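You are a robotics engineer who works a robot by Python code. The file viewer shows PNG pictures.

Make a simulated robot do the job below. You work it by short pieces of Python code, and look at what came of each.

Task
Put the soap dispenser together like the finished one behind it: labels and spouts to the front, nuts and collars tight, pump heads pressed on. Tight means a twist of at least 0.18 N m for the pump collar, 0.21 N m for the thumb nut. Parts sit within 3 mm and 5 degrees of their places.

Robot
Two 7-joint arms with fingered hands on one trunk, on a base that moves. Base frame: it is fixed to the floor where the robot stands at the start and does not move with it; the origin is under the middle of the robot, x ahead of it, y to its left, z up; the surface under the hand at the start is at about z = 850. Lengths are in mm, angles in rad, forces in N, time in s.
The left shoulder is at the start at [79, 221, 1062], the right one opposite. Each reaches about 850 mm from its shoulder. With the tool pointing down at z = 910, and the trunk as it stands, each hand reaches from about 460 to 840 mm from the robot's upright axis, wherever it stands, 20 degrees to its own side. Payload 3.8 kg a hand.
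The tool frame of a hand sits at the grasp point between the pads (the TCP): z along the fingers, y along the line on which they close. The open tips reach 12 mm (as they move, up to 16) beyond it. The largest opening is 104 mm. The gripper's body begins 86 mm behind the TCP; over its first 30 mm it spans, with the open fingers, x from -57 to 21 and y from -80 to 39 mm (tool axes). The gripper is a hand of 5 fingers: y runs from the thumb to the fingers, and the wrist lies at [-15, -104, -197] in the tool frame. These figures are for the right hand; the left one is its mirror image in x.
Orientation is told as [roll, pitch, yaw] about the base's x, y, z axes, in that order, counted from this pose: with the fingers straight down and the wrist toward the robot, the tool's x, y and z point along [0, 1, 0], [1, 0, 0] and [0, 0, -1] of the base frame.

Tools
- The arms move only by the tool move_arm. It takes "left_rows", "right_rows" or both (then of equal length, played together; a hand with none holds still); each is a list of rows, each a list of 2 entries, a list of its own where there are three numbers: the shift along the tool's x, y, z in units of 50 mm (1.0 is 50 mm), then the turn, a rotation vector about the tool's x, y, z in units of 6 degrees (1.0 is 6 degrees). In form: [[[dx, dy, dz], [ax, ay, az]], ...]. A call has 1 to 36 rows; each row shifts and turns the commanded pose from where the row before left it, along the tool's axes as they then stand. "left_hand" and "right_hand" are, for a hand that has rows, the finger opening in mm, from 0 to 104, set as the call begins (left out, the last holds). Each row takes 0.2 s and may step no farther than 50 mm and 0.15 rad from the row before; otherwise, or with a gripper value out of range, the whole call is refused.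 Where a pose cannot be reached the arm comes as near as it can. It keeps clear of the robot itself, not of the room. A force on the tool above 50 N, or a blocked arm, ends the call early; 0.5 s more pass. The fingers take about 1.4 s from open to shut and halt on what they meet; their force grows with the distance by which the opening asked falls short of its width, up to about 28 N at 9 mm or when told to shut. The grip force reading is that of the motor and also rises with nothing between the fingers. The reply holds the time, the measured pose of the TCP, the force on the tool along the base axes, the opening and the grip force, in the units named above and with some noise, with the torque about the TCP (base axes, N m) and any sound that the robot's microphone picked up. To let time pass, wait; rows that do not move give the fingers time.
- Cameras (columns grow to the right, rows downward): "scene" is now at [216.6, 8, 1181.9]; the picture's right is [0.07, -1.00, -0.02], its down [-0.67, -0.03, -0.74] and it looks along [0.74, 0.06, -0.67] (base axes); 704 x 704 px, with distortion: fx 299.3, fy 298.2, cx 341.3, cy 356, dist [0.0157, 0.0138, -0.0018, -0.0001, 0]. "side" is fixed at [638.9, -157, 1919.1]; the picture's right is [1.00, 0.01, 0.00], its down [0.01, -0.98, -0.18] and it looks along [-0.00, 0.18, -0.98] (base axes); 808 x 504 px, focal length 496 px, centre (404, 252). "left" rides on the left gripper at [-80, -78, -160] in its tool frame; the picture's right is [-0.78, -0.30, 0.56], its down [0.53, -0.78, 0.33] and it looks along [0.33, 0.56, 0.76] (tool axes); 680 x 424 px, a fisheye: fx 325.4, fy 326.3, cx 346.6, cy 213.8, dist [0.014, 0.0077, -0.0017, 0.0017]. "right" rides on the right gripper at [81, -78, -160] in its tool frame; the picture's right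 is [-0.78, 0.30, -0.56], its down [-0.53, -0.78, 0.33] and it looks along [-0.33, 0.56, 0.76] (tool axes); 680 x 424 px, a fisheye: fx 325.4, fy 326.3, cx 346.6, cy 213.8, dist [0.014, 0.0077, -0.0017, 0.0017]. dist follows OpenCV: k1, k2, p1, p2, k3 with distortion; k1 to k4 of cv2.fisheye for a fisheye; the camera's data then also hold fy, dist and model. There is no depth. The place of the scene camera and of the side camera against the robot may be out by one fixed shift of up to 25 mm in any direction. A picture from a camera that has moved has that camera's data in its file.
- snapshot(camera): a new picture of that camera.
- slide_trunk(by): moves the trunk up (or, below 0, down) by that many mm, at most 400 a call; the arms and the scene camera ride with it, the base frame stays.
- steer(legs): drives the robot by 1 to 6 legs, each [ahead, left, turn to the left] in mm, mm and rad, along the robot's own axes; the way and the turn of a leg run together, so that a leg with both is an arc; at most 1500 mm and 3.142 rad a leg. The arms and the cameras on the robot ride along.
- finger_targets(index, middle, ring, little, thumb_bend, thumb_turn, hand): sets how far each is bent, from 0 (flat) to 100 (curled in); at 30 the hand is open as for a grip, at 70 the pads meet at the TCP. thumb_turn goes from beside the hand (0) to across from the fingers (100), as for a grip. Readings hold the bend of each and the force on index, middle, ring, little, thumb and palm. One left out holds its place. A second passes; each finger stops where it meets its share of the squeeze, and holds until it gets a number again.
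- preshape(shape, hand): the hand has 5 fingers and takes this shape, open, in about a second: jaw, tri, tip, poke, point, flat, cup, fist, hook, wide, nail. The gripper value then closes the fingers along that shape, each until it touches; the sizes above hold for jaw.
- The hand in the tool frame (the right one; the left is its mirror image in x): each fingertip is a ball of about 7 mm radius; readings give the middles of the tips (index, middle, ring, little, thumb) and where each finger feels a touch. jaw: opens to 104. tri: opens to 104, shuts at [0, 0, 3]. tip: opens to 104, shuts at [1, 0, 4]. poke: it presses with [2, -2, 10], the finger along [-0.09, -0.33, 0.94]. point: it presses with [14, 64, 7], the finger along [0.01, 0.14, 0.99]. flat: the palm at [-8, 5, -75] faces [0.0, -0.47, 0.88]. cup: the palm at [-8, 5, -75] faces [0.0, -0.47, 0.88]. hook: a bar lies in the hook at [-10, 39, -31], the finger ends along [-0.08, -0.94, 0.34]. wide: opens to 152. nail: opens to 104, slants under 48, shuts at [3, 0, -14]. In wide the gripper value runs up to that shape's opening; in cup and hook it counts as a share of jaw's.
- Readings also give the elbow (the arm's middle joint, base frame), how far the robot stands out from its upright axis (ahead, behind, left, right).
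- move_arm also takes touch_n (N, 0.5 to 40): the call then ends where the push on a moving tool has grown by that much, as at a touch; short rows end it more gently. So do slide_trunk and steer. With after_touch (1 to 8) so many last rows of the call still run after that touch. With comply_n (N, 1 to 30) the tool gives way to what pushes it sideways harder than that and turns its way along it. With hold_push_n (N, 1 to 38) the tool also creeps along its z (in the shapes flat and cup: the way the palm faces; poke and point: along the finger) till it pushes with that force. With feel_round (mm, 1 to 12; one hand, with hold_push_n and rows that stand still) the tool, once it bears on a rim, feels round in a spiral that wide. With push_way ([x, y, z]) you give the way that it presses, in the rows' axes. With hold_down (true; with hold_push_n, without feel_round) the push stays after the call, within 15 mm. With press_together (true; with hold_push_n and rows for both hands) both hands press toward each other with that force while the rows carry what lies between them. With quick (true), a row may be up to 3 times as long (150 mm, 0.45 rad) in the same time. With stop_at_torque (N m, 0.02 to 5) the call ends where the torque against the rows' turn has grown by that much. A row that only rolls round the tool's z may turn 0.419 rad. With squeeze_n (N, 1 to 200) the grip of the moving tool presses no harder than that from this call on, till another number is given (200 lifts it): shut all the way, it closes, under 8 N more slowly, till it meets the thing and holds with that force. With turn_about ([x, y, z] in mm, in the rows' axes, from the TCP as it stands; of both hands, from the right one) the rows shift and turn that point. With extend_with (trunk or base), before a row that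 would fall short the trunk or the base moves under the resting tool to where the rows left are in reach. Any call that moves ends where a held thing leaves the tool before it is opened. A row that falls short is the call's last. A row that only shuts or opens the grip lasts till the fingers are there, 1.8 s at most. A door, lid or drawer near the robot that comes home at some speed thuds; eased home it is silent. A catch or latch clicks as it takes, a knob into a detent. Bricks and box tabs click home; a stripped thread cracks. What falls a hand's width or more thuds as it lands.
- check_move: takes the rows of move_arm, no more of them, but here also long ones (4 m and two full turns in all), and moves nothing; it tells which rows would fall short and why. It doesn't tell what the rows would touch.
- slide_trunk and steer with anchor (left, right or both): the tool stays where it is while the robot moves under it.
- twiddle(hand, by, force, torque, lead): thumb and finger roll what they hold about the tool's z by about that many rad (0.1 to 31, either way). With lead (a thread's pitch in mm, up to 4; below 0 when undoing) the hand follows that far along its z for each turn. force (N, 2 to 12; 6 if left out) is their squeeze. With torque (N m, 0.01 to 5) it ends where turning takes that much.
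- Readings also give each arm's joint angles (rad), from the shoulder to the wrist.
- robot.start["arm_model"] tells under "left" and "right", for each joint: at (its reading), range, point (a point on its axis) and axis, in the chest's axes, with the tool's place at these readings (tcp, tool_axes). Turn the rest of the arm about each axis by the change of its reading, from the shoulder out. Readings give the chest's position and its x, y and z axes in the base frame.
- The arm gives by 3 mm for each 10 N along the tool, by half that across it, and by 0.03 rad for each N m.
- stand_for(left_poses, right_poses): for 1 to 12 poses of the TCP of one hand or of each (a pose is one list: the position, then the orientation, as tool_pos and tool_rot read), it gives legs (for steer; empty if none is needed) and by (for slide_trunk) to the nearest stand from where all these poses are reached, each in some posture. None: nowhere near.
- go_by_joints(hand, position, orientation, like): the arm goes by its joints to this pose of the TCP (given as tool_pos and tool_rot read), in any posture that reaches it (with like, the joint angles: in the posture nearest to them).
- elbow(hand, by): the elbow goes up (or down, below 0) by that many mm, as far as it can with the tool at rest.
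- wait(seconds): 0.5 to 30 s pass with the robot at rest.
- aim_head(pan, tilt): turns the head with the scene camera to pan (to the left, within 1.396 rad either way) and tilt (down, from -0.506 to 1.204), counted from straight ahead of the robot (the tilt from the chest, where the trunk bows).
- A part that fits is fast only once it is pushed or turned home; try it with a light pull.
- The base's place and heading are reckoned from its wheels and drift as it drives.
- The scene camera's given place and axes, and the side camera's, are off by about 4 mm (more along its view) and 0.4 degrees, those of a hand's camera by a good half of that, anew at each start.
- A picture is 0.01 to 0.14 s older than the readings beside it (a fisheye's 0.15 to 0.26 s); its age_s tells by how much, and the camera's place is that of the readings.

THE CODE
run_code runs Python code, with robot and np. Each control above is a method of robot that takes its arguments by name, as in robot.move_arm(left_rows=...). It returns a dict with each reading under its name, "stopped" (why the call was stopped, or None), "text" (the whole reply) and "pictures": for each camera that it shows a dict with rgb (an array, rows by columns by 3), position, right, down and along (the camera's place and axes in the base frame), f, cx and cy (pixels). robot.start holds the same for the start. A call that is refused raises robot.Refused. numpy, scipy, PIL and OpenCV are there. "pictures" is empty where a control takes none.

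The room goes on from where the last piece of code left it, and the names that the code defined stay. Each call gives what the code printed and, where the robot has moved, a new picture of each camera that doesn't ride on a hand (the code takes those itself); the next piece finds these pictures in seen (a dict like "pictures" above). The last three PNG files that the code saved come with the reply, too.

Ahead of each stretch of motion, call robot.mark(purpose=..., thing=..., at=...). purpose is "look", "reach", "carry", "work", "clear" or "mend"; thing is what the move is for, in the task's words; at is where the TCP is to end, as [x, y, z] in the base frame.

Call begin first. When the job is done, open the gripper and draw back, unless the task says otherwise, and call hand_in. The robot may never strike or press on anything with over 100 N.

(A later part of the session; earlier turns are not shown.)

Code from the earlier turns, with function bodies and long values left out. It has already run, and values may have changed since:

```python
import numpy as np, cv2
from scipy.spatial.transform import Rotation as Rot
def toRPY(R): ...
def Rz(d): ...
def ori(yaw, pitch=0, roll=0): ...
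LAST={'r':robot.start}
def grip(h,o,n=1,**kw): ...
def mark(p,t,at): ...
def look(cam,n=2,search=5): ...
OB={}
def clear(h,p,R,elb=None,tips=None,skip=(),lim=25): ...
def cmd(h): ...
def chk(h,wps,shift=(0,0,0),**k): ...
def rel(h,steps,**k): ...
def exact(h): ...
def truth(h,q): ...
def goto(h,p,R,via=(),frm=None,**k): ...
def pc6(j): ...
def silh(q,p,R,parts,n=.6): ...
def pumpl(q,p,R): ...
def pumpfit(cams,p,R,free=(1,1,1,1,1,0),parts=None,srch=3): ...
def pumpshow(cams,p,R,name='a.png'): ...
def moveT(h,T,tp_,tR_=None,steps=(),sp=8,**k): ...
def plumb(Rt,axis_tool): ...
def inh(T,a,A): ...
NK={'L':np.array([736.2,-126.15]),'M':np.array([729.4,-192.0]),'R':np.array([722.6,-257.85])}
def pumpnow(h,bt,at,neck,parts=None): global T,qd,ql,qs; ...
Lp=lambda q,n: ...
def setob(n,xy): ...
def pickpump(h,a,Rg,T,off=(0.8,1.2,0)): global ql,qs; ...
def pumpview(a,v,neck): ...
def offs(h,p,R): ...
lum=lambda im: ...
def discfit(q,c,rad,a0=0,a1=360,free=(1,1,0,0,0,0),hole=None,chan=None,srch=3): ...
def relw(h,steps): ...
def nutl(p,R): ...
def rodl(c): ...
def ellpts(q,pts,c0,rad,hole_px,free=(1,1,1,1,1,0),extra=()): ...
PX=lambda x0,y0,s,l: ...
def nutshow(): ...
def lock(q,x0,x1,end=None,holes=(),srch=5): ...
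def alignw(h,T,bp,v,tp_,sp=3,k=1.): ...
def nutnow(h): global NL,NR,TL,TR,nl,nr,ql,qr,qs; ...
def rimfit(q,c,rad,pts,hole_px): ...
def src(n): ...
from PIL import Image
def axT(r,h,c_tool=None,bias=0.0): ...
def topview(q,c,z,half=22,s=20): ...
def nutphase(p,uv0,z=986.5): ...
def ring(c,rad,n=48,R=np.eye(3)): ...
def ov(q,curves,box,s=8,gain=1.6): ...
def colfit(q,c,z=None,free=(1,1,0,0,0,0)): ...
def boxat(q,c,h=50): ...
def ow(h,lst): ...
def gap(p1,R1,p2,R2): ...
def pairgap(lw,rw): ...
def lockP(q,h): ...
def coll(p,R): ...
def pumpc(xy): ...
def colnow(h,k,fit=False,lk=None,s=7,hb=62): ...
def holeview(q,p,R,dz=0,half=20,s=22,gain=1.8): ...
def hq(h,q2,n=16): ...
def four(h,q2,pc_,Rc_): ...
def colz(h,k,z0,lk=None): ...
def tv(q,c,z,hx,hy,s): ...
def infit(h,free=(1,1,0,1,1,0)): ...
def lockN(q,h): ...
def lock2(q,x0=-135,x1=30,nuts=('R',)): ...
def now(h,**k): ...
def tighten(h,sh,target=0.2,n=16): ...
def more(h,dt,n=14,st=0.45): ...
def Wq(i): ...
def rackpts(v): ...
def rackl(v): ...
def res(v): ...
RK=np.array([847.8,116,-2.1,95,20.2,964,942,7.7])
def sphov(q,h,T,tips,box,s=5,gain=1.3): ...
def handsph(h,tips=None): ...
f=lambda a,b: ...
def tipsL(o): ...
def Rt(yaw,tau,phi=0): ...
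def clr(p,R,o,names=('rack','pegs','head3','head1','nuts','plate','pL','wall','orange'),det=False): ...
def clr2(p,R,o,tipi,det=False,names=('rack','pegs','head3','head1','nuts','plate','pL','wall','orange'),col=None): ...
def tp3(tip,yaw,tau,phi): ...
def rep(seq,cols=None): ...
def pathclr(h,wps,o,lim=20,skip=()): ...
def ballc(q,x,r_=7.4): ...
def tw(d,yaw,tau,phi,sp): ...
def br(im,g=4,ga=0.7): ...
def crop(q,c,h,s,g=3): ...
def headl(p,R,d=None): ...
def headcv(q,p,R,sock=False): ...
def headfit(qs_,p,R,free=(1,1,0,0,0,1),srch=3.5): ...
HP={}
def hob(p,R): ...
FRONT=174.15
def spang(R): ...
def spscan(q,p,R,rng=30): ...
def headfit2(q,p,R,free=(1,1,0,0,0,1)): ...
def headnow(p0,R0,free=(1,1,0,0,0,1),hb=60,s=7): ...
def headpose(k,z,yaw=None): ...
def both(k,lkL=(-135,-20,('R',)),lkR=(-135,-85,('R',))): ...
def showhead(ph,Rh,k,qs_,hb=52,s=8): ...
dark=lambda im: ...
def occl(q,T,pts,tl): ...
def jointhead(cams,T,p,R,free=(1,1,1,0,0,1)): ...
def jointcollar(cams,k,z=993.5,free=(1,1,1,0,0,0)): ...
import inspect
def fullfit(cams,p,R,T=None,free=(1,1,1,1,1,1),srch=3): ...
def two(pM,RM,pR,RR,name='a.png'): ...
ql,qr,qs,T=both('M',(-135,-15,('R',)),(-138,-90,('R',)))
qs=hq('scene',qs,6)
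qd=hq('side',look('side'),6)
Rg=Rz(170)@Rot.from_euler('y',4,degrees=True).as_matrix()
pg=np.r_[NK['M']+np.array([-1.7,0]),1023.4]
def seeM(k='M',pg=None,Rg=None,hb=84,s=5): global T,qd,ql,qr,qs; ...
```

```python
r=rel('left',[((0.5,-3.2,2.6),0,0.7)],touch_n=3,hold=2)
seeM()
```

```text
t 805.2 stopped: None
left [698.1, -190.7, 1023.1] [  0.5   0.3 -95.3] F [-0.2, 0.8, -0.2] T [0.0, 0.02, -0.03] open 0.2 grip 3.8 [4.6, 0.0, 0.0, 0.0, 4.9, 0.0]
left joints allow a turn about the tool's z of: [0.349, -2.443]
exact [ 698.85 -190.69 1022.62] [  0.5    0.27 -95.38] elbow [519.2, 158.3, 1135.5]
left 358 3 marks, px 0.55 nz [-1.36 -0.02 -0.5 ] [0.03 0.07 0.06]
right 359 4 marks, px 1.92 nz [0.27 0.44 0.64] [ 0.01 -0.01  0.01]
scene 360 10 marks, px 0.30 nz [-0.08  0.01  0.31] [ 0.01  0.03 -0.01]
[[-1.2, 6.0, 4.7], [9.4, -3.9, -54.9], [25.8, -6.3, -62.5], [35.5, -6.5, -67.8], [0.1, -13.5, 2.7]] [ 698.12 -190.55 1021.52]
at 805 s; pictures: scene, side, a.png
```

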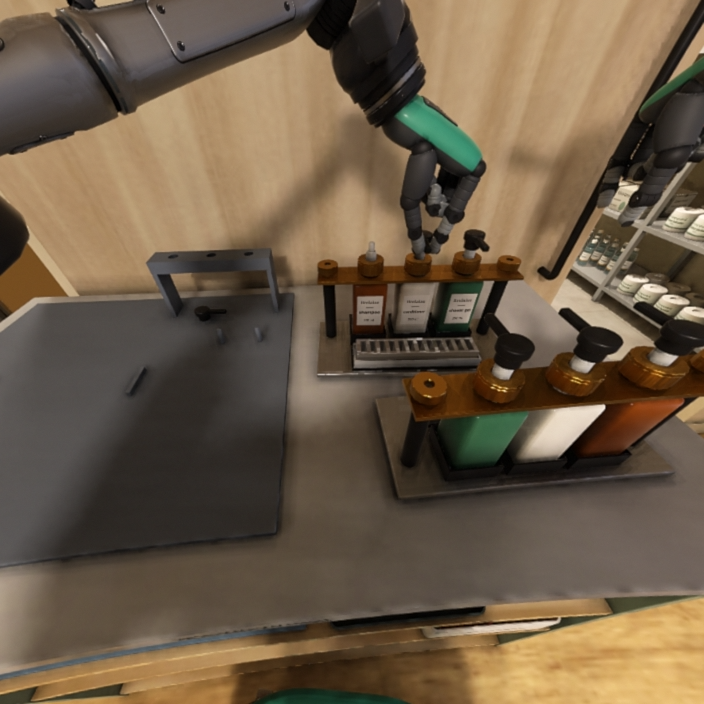

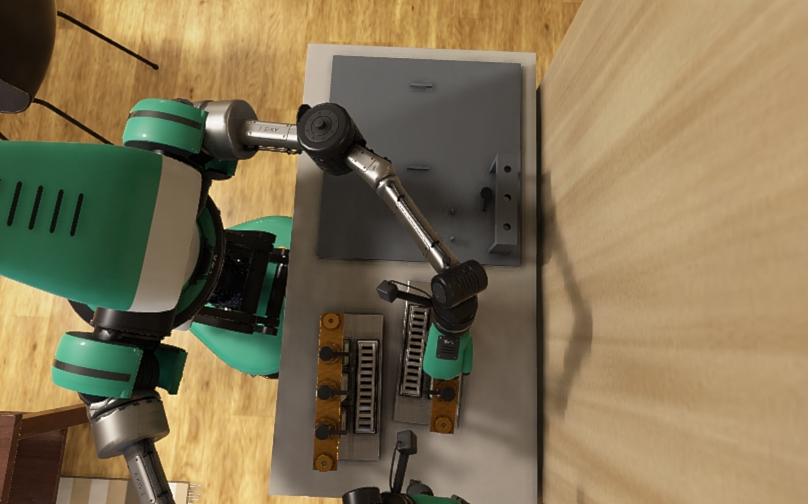

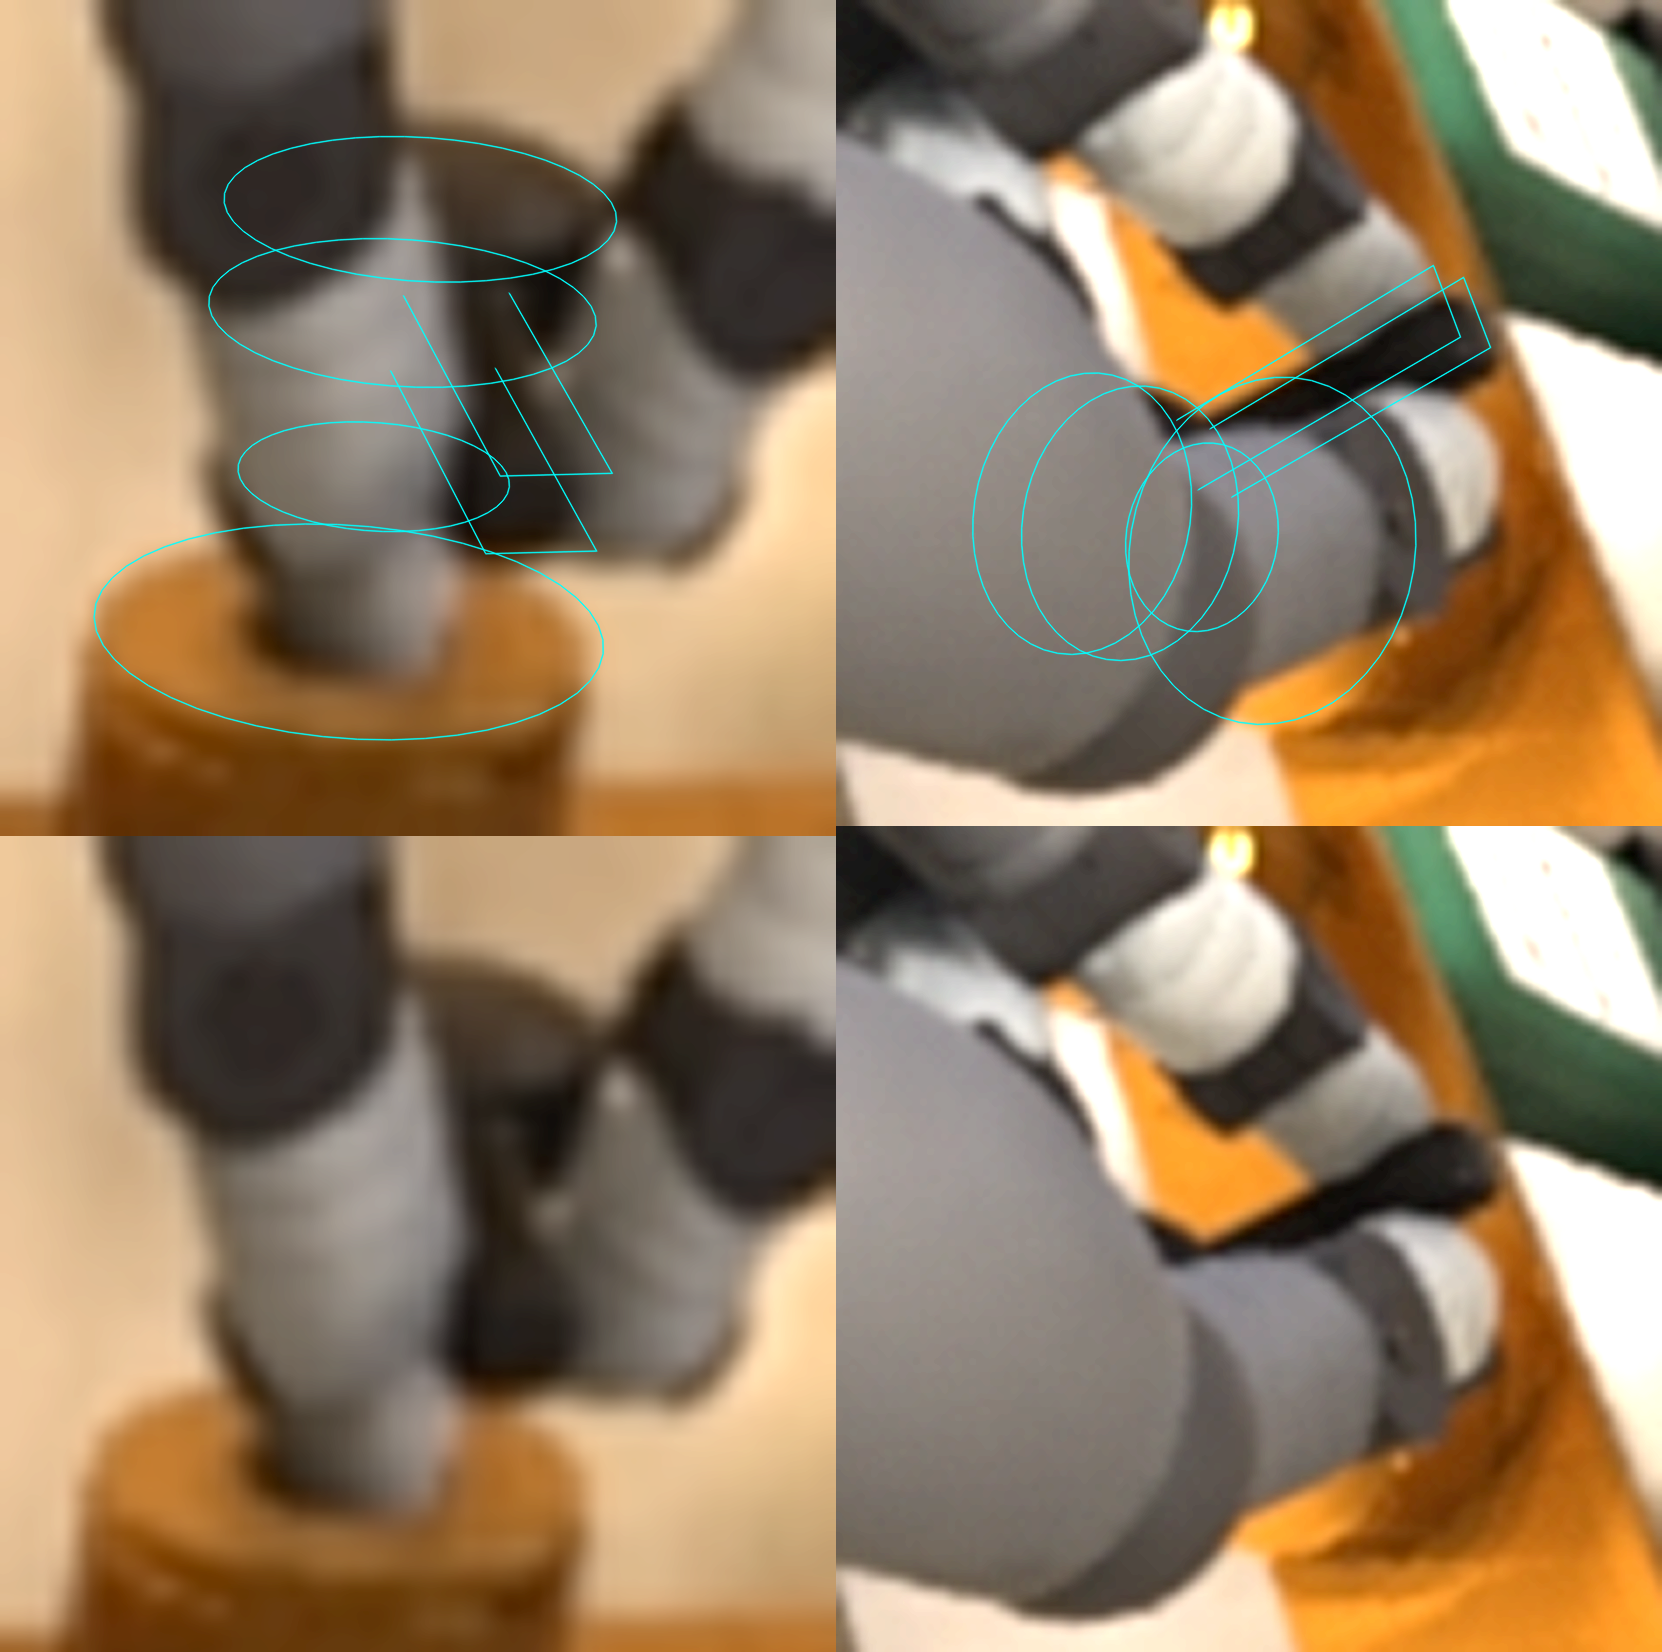

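```python
r=rel('left',[((0,-1.4,0.4),0,0.7)],touch_n=3)
r=grip('left',30,n=2)
seeM()
```

```text
t 806.2 stopped: None
left [697.9, -192.1, 1023.3] [  0.5   0.3 -95.3] F [-1.2, -0.1, 0.3] T [0.0, 0.02, 0.05] open 0.2 grip 4.3 [4.3, 0.0, 0.1, 0.0, 5.2, 0.1]
left joints allow a turn about the tool's z of: [0.349, -2.443]
exact [ 698.65 -192.46 1023.14] [  0.48   0.23 -95.39] elbow [521.6, 159.2, 1135.7]
t 808.2 stopped: None
left [698.8, -193.7, 1024.1] [  0.5   0.3 -95.3] F [-0.1, 0.1, -0.1] T [0.0, -0.05, -0.01] open 33.5 grip 0.1 [0.1, 0.0, 0.1, 0.0, 0.1, 0.0]
left joints allow a turn about the tool's z of: [0.349, -2.443]
left 362 3 marks, px 0.51 nz [-1.35  0.78 -0.33] [0.06 0.07 0.04]
right 363 4 marks, px 1.92 nz [0.4  0.4  0.68] [ 0.01 -0.02  0.01]
scene 364 10 marks, px 0.31 nz [-0.45  0.26  0.81] [ 0.04  0.06 -0.06]
[[-0.3, 22.8, 3.1], [9.1, -4.1, -46.8], [24.7, -6.6, -55.2], [36.9, -7.9, -62.0], [0.0, -22.7, 2.0]] [ 699.24 -192.18 1022.32]
at 808 s; pictures: scene, side, a.png
```

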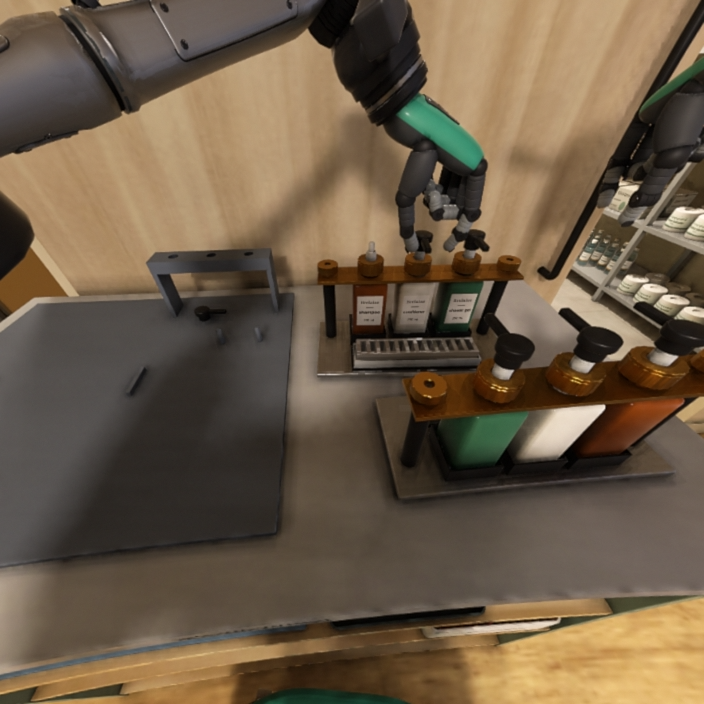

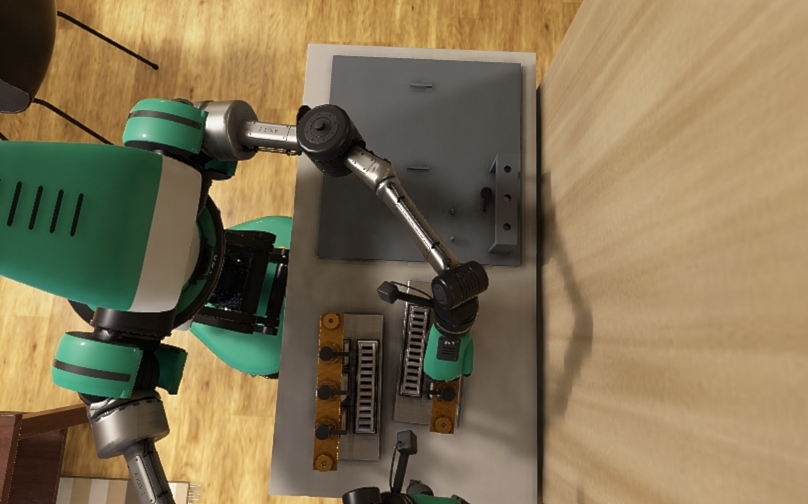

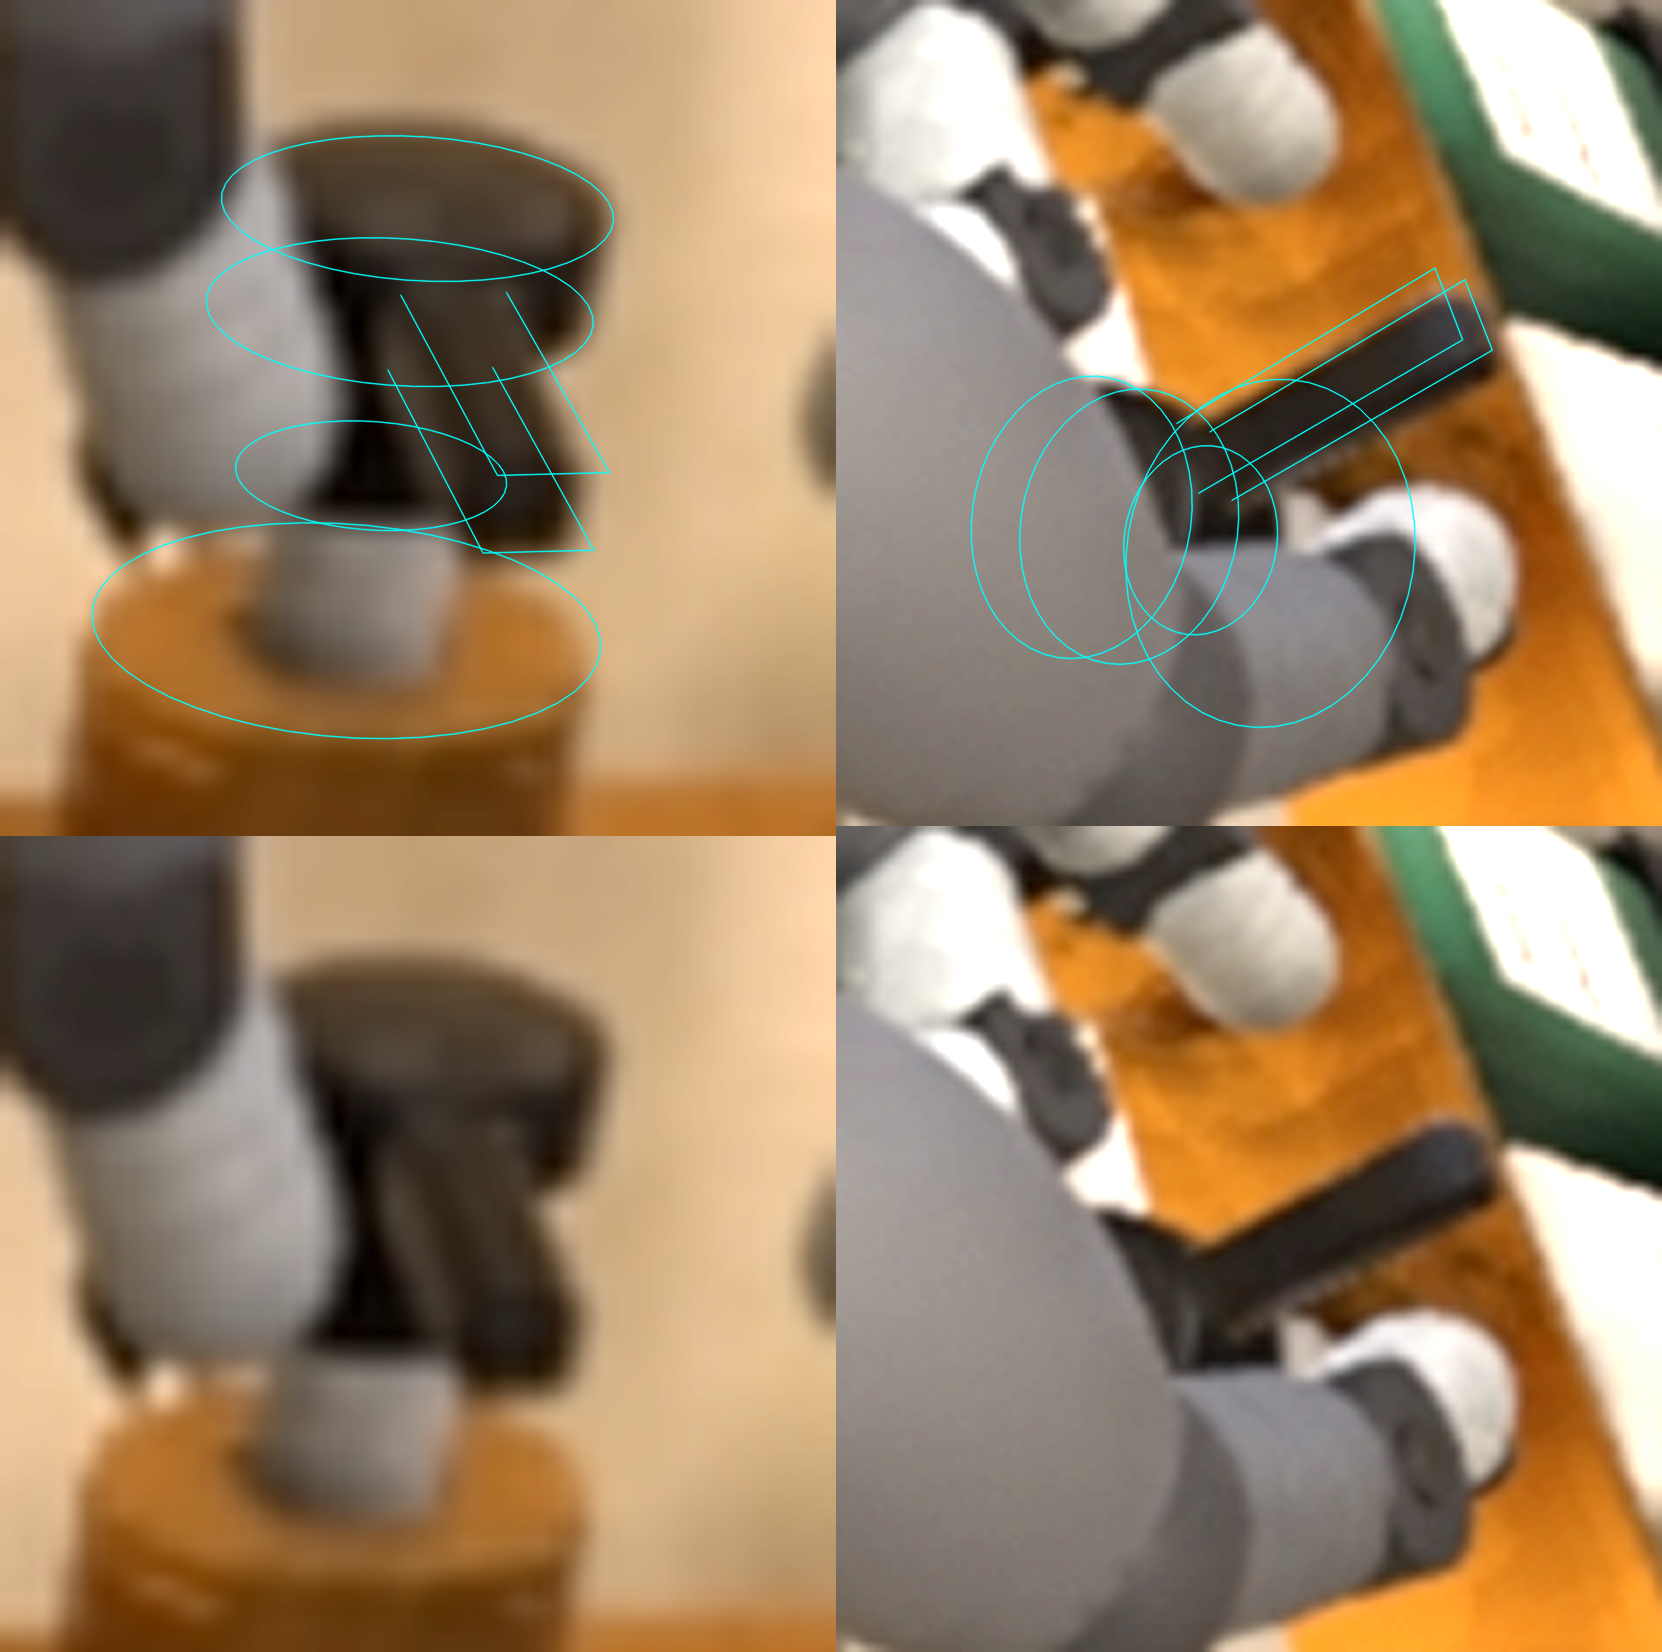

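```python
OB['hM']=hob(np.r_[NK['M'],1023.3],Rz(173))
print(RK);print(OB['rack']);print(OB['head3'])
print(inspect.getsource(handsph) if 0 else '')
S,rr=handsph('left',tipsL(36))
for i,(s,r_) in enumerate(zip(S,rr)): print(i,np.round(s).astype(int),round(float(r_),1),end=' | ')
qs=hq('scene',look('scene'),8);qd=hq('side',look('side'),6)
cv=headl(*HP[3])+rackl(RK)
a=ov(qs,cv,boxat(qs,[825,130,905],75),6,2);b=ov(qd,cv,boxat(qd,[825,130,905],75),6,2)
Image.fromarray(np.hstack([a,b])).save('a.png')
```

```text
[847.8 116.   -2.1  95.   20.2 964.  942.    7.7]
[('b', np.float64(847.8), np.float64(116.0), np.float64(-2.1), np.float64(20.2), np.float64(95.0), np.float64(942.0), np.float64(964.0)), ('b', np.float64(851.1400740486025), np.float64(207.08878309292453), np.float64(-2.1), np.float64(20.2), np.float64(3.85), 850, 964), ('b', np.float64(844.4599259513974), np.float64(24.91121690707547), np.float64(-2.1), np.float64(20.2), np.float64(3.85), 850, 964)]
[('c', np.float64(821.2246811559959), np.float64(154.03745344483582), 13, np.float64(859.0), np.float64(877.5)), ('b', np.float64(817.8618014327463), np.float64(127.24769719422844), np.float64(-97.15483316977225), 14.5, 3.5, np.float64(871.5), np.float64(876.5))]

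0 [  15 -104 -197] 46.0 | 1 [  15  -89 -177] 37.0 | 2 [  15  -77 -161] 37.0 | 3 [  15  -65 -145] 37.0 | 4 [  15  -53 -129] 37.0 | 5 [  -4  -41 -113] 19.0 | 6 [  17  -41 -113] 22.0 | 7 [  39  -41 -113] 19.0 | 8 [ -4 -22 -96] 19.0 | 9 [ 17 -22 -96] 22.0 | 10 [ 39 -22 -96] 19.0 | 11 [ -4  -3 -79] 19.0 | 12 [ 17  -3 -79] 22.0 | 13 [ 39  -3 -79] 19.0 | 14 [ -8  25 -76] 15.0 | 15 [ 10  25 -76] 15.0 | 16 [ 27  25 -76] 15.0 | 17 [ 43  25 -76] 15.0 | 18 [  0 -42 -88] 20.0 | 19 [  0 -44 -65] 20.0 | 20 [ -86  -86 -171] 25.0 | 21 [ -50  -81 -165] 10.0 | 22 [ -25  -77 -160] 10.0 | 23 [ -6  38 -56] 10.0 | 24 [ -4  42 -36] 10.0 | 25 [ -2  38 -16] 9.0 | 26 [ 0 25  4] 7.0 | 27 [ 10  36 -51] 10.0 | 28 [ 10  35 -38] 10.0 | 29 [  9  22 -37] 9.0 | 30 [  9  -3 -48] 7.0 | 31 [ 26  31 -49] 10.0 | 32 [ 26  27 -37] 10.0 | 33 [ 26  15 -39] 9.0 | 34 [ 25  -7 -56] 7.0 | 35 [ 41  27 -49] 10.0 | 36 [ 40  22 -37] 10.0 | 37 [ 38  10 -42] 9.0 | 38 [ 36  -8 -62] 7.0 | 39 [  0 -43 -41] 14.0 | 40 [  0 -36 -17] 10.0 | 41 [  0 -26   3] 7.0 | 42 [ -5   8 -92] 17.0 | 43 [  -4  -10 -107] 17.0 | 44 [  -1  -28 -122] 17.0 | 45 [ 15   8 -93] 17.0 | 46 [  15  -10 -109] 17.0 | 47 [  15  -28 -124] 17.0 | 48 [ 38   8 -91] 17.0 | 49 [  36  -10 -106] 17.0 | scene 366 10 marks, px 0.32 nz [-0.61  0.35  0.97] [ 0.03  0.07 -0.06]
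at 808 s; pictures: a.png
```

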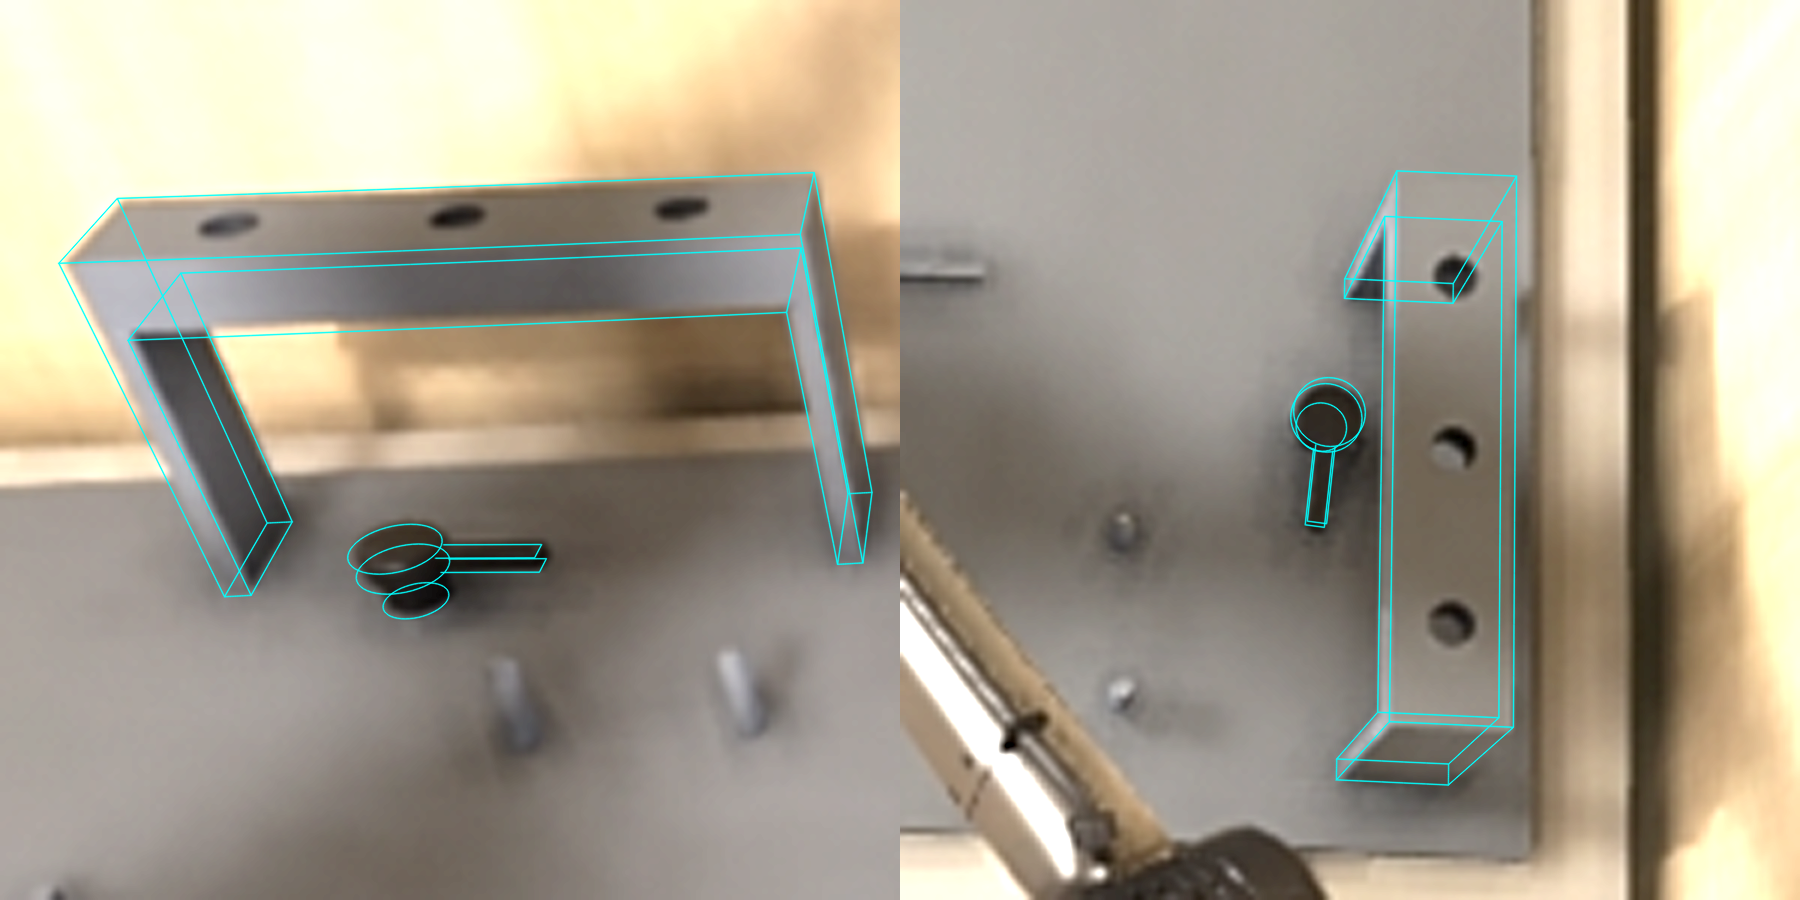

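```python
H3,R3=HP[3];ax=R3[:,0]
def ev(c,R,o):
    p=c-R@[0,-0.6,3.6];d=clr(p,R,o,names=('rack','pegs','head3','wall'),det=True);return p,d
def best(c,o,yaws,taus,phis,n=8,ign=()):
    res=[]
    for y in yaws:
        for t in taus:
            for f in phis:
                R=Rt(y,t,f);p,d=ev(c,R,o);m=min(v[0] for k,v in d.items() if k not in ign);res.append((m,y,t,f,d))
    res.sort(key=lambda x:-x[0])
    for m,y,t,f,d in res[:n]: print(m,y,t,f,{k:v for k,v in d.items() if v[0]<14})
    return res
print('cap');c=H3-[0,0,3.5]
for yy in ([30],[35],[40],[45],[50],[55]): best(c,36,yy,range(-55,-14,5),range(-20,11,5),2,ign=('head30','head31'))
print('length');c=H3+ax*14.2-[0,0,3.5]
best(c,64,[83],range(-50,-9,5),[-5,0,5],4,ign=('head30','head31'))
best(c,64,[-97],range(30,71,5),[-5,0,5],3,ign=('head30','head31'))
print('spout');c=H3+ax*30-[0,0,3.5]
best(c,18,[-7,0,7,15],range(-40,41,10),range(-50,1,5),5,ign=('head31',))
best(c,18,[-7,0,7,15],range(-40,41,10),range(0,51,5),5,ign=('head31',))
```

```text
cap
-0.2 30 -35 -20 {'rack0': (-0.2, 23), 'rack1': (1.8, 28), 'head30': (3.5, 41), 'head31': (9.4, 41), 'mat': (6.0, 41)}
-0.3 30 -40 -20 {'rack0': (2.6, 23), 'rack1': (-0.3, 28), 'head30': (3.5, 41), 'head31': (9.4, 41), 'mat': (6.0, 41)}
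2.4 35 -35 -20 {'rack0': (2.4, 23), 'rack1': (3.4, 28), 'head30': (3.5, 41), 'head31': (8.2, 41), 'mat': (6.0, 41)}
1.9 35 -40 -20 {'rack0': (5.3, 23), 'rack1': (1.9, 28), 'head30': (3.5, 41), 'head31': (8.2, 41), 'mat': (6.0, 41)}
5.1 40 -35 -20 {'rack0': (5.1, 23), 'rack1': (5.8, 28), 'head30': (3.5, 41), 'head31': (6.9, 41), 'mat': (6.0, 41)}
4.4 40 -40 -20 {'rack0': (8.2, 23), 'rack1': (4.4, 24), 'head30': (3.5, 41), 'head31': (6.9, 41), 'mat': (6.0, 41)}
6.0 45 -35 -20 {'rack0': (7.8, 23), 'rack1': (6.7, 24), 'head30': (3.5, 41), 'head31': (5.5, 41), 'mat': (6.0, 41)}
4.7 45 -40 -20 {'rack0': (11.2, 23), 'rack1': (4.7, 24), 'head30': (3.5, 41), 'head31': (5.5, 41), 'mat': (6.0, 41)}
6.0 50 -35 -20 {'rack0': (10.5, 23), 'rack1': (7.1, 24), 'pegs0': (11.7, 39), 'head30': (3.5, 41), 'head31': (4.0, 41), 'mat': (6.0, 41)}
6.0 50 -30 -20 {'rack0': (6.9, 23), 'rack1': (8.8, 24), 'pegs0': (12.0, 39), 'head30': (3.5, 41), 'head31': (4.0, 41), 'mat': (6.0, 41)}
6.0 55 -45 -20 {'rack1': (7.5, 24), 'pegs0': (9.1, 19), 'head30': (3.5, 41), 'head31': (2.6, 41), 'mat': (6.0, 41)}
6.0 55 -40 -20 {'rack1': (7.7, 24), 'pegs0': (9.5, 19), 'head30': (3.5, 41), 'head31': (2.6, 41), 'mat': (6.0, 41)}
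length
13.2 83 -35 0 {'rack1': (13.2, 25), 'head30': (5.4, 26), 'head31': (4.6, 41)}
12.2 83 -30 0 {'rack1': (12.2, 25), 'head30': (5.4, 26), 'head31': (4.6, 41)}
11.2 83 -40 0 {'head30': (5.4, 26), 'head31': (4.6, 41), 'mat': (11.2, 36)}
11.2 83 -35 -5 {'head30': (5.3, 26), 'head31': (4.5, 41), 'mat': (11.2, 41)}
11.1 -97 55 -5 {'rack0': (13.7, 36), 'head30': (4.6, 41), 'head31': (5.2, 26), 'mat': (11.1, 41)}
11.0 -97 55 0 {'pegs0': (11.0, 23), 'head30': (4.7, 41), 'head31': (5.3, 26)}
10.6 -97 50 5 {'rack0': (12.0, 36), 'pegs0': (13.2, 23), 'head30': (4.5, 41), 'head31': (5.2, 26), 'mat': (10.6, 26)}
spout
4.6 7 -20 -35 {'rack0': (4.6, 27), 'pegs0': (7.5, 39), 'head30': (10.9, 26), 'head31': (4.3, 41), 'mat': (4.6, 40)}
4.5 15 -40 -30 {'rack0': (5.9, 23), 'rack1': (8.5, 35), 'pegs0': (13.5, 39), 'head30': (8.9, 26), 'head31': (3.8, 41), 'mat': (4.5, 40)}
4.0 15 -30 -30 {'rack0': (4.0, 23), 'pegs0': (7.3, 39), 'head30': (8.8, 26), 'head31': (3.8, 41), 'mat': (6.3, 40)}
3.3 7 -30 -35 {'rack0': (6.0, 23), 'rack1': (11.4, 35), 'head30': (10.9, 26), 'head31': (4.3, 41), 'mat': (3.3, 40)}
3.3 15 -30 -35 {'rack0': (8.6, 24), 'pegs0': (6.5, 39), 'head30': (9.1, 26), 'head31': (3.9, 41), 'mat': (3.3, 40)}
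-10.6 15 -40 5 {'rack0': (-10.6, 14), 'rack1': (-10.5, 16), 'head30': (4.4, 33), 'head31': (4.2, 41), 'mat': (9.2, 36)}
-13.1 15 -40 0 {'rack0': (-13.1, 14), 'rack1': (-6.9, 16), 'head30': (5.5, 33), 'head31': (4.3, 41), 'mat': (11.2, 36)}
-13.2 15 -40 10 {'rack0': (-10.4, 42), 'rack1': (-13.2, 16), 'head30': (3.4, 33), 'head31': (4.0, 41), 'mat': (7.1, 36)}
-15.3 7 -40 5 {'rack0': (-12.5, 42), 'rack1': (-15.3, 17), 'head30': (4.6, 33), 'head31': (4.9, 41), 'mat': (9.2, 36)}
-15.7 7 -40 0 {'rack0': (-13.1, 14), 'rack1': (-15.7, 17), 'head30': (5.5, 33), 'head31': (5.0, 41), 'mat': (11.2, 36)}
at 808 s; pictures: none, as the robot has not moved
```

```python
c=H3+ax*14.2-[0,0,3.5]
for yw,tau in [(83,-33),(83,-25),(83,-42),(45,-35)]:
    R=Rt(yw,tau,0);p=c-R@[0,-0.6,3.6]
    w=[((697,-190,1062),ori(-90)),((690,-40,1065),ori(-35)),((715,100,1000),Rt(30,-15)),(p-50*R[:,2]-[10,0,0],R),(p,R)]
    print(yw,tau,np.round(p),chk('left',ow('left',w)))
am=robot.start['arm_model']['left'];print(am['range'],LAST['r']['left_joint angles'])
```

```text
83 -33 [818. 141. 877.] every row is in reach | 
83 -25 [818. 141. 877.] every row is in reach | 
83 -42 [817. 141. 877.] every row is in reach | 
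45 -35 [818. 142. 877.] every row is in reach | 
[[-1.15192, 2.96706], [-0.40143, 2.56563], [-2.56563, 2.56563], [0.03491, 2.51327], [-2.86234, 2.86234], [-2.00713, 2.00713], [-3.00197, 3.00197]] [2.089, 0.105, -1.489, 0.88, 2.107, -1.314, -0.691]
at 808 s; pictures: scene, side
```

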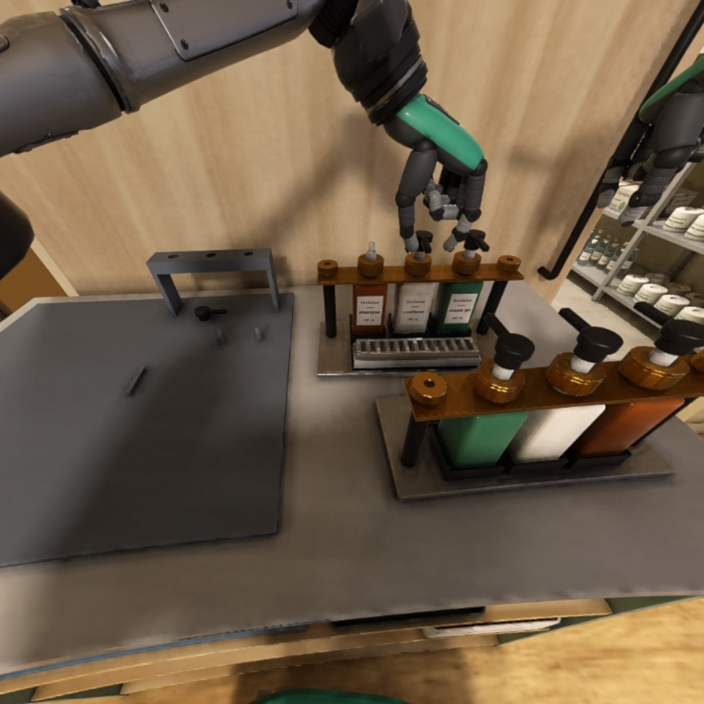

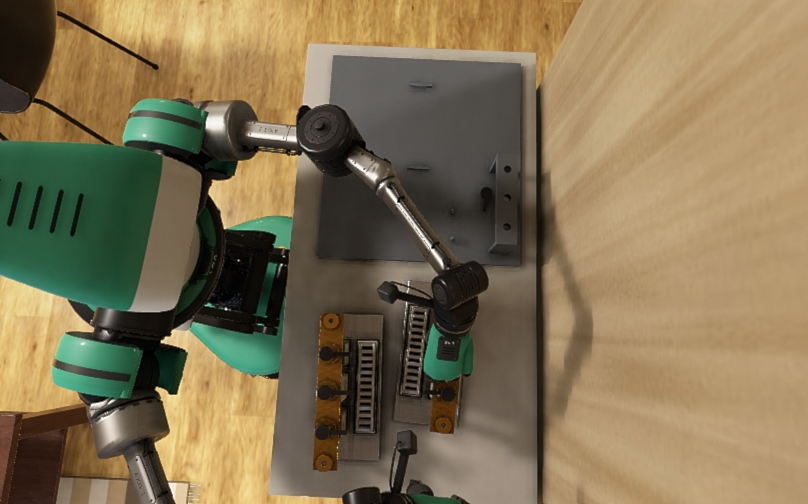

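```python
RG=Rt(82.85,-33,0);PG=c-RG@[0,-0.6,3.6]
RP=Rz(FRONT+97.15)@RG;cP=np.r_[NK['L'],1044]+Rz(FRONT)@[14.2,0,-3.5];PP=cP-RP@[0,-0.6,3.6]
pe,Re=exact('left')
win=[(pe+[-2,0,34],Re),((690,-60,1070),ori(-45)),((720,100,1010),Rt(40,-18)),(PG-70*RG[:,2]-[6,0,0],RG),(PG-30*RG[:,2],RG)]
print(chk('left',ow('left',win+[(PG,RG)])))
pathclr('left',ow('left',win+[(PG,RG)]),68,lim=22)
wout=[(PG+[-8,0,8],RG),(PG+[-50,0,70],RG),((725,10,1065),Rt(30,-33)),(PP+[0,0,14],RP),(PP,RP),(PP-[0,0,24],RP)]
for w in wout: print(np.round(w[0]),clear('left',np.array(w[0],float),w[1],None,tipsL(52),lim=30))
print(chk('left',ow('left',[(pe+[-2,0,34],Re),((720,100,1010),Rt(40,-18)),(PG,RG)])))
print(chk('left',ow('left',[(pe+[-2,0,34],Re),((725,10,1065),Rt(30,-33)),(PP+[0,0,14],RP),(PP,RP),(PP-[0,0,24],RP)])))
```

```text
every row is in reach | 
0 [ 699. -194. 1046.] {'hR': (20.1, 26)}
26 [804. 141. 898.] {'head3': (18.6, 26)}
27 [819. 140. 876.] {'rack': (11.6, 25), 'head3': (6.6, 41)}
[810. 141. 885.] {'rack': (21.3, 25), 'head3': (1.1, 26)}
[768. 141. 947.] {}
[ 725   10 1065] {}
[ 723. -123. 1058.] {}
[ 723. -123. 1044.] {'pL': (20.5, 26)}
[ 723. -123. 1020.] {'orange': (21.2, 26), 'pL': (7.9, 26), 'cL': (14.2, 26)}
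every row is in reach | 
every row is in reach |
at 808 s; pictures: scene, side
```

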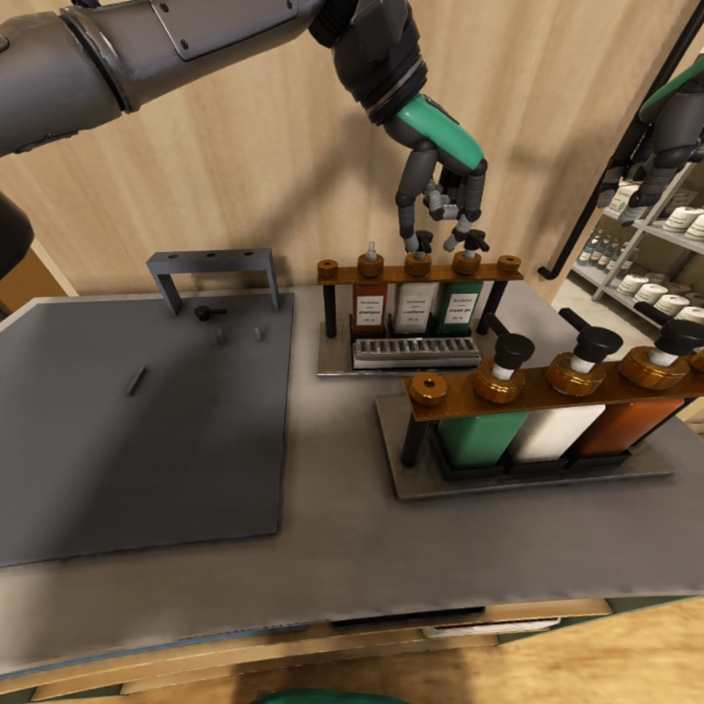

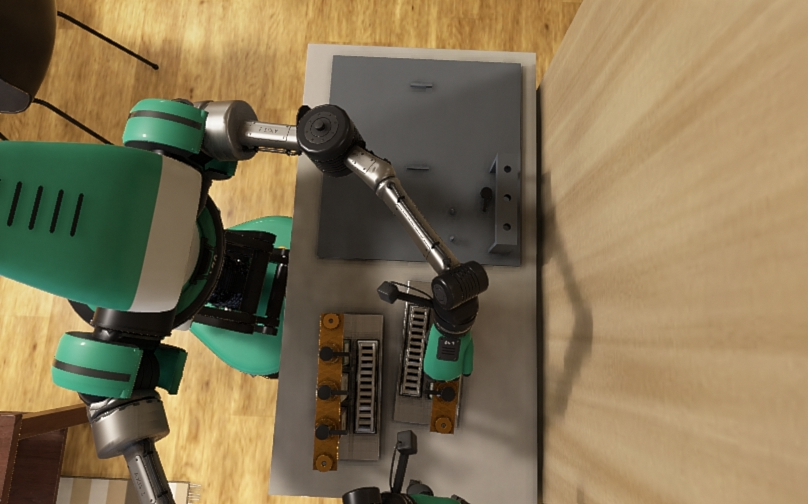

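```python
mark('clear','pump head',(pe+[-2,0,34]).tolist())
r=rel('left',[((-2,0,34),0,18)])
mark('reach','pump head',PG.tolist())
r=goto('left',PG-30*RG[:,2],RG,via=win[1:4],opening=68,sp=16)
q,T,p,Rh,im=headnow(*HP[3],hb=70,s=6);Image.fromarray(im).save('a.png');print(p,LAST['r']['left_fingertips'])
Image.fromarray(q['rgb'].astype(np.uint8)).resize((1360,848)).save('b.png')
```

```text
t 809.3 stopped: None
left [695.3, -193.5, 1057.8] [  0.5   0.3 -95.3] F [-0.5, -0.8, -0.6] T [0.01, 0.02, 0.01] open 33.5 grip 0.0 [0.0, 0.0, 0.0, 0.1, 0.0, 0.1]
left joints allow a turn about the tool's z of: [0.175, -2.269]
exact [ 696.3  -193.39 1058.04] [  0.49   0.27 -95.36] elbow [511.3, 142.0, 1148.7]
t 815.4 stopped: None
left [801.3, 145.4, 901.2] [-32.8  -0.1  82.4] F [-0.7, 0.5, -0.7] T [-0.02, 0.01, -0.02] open 64.0 grip 0.1 [0.1, 0.0, 0.0, 0.0, 0.0, 0.1]
left joints allow a turn about the tool's z of: [2.094, -0.349]
exact [801.73 144.01 902.01] [-32.75  -0.06  82.48] elbow [496.4, 320.6, 1150.5]
left 368 3 marks, px 0.36 nz [-1.58  1.57  2.53] [ 0.1  -0.   -0.01]
edgefit [820.81 152.04 877.5 ] [  0.     0.   -97.15] n 43 med px 0.21
edgefit [820.83 152.04 877.5 ] [  0.     0.   -97.28] n 82 med px 0.17
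TCP [800.6  144.49 905.48] head - TCP [ 20.22   7.55 -27.98] in tool [-0.9  10.05 33.86] spout -97.3 hand yaw 82.5
[820.83 152.04 877.5 ] [[0.0, 40.6, 4.7], [9.1, -4.1, -46.8], [24.7, -6.6, -55.2], [36.9, -7.9, -62.0], [0.1, -42.5, 3.4]]
at 815 s; pictures: scene, side, a.png, b.png
```

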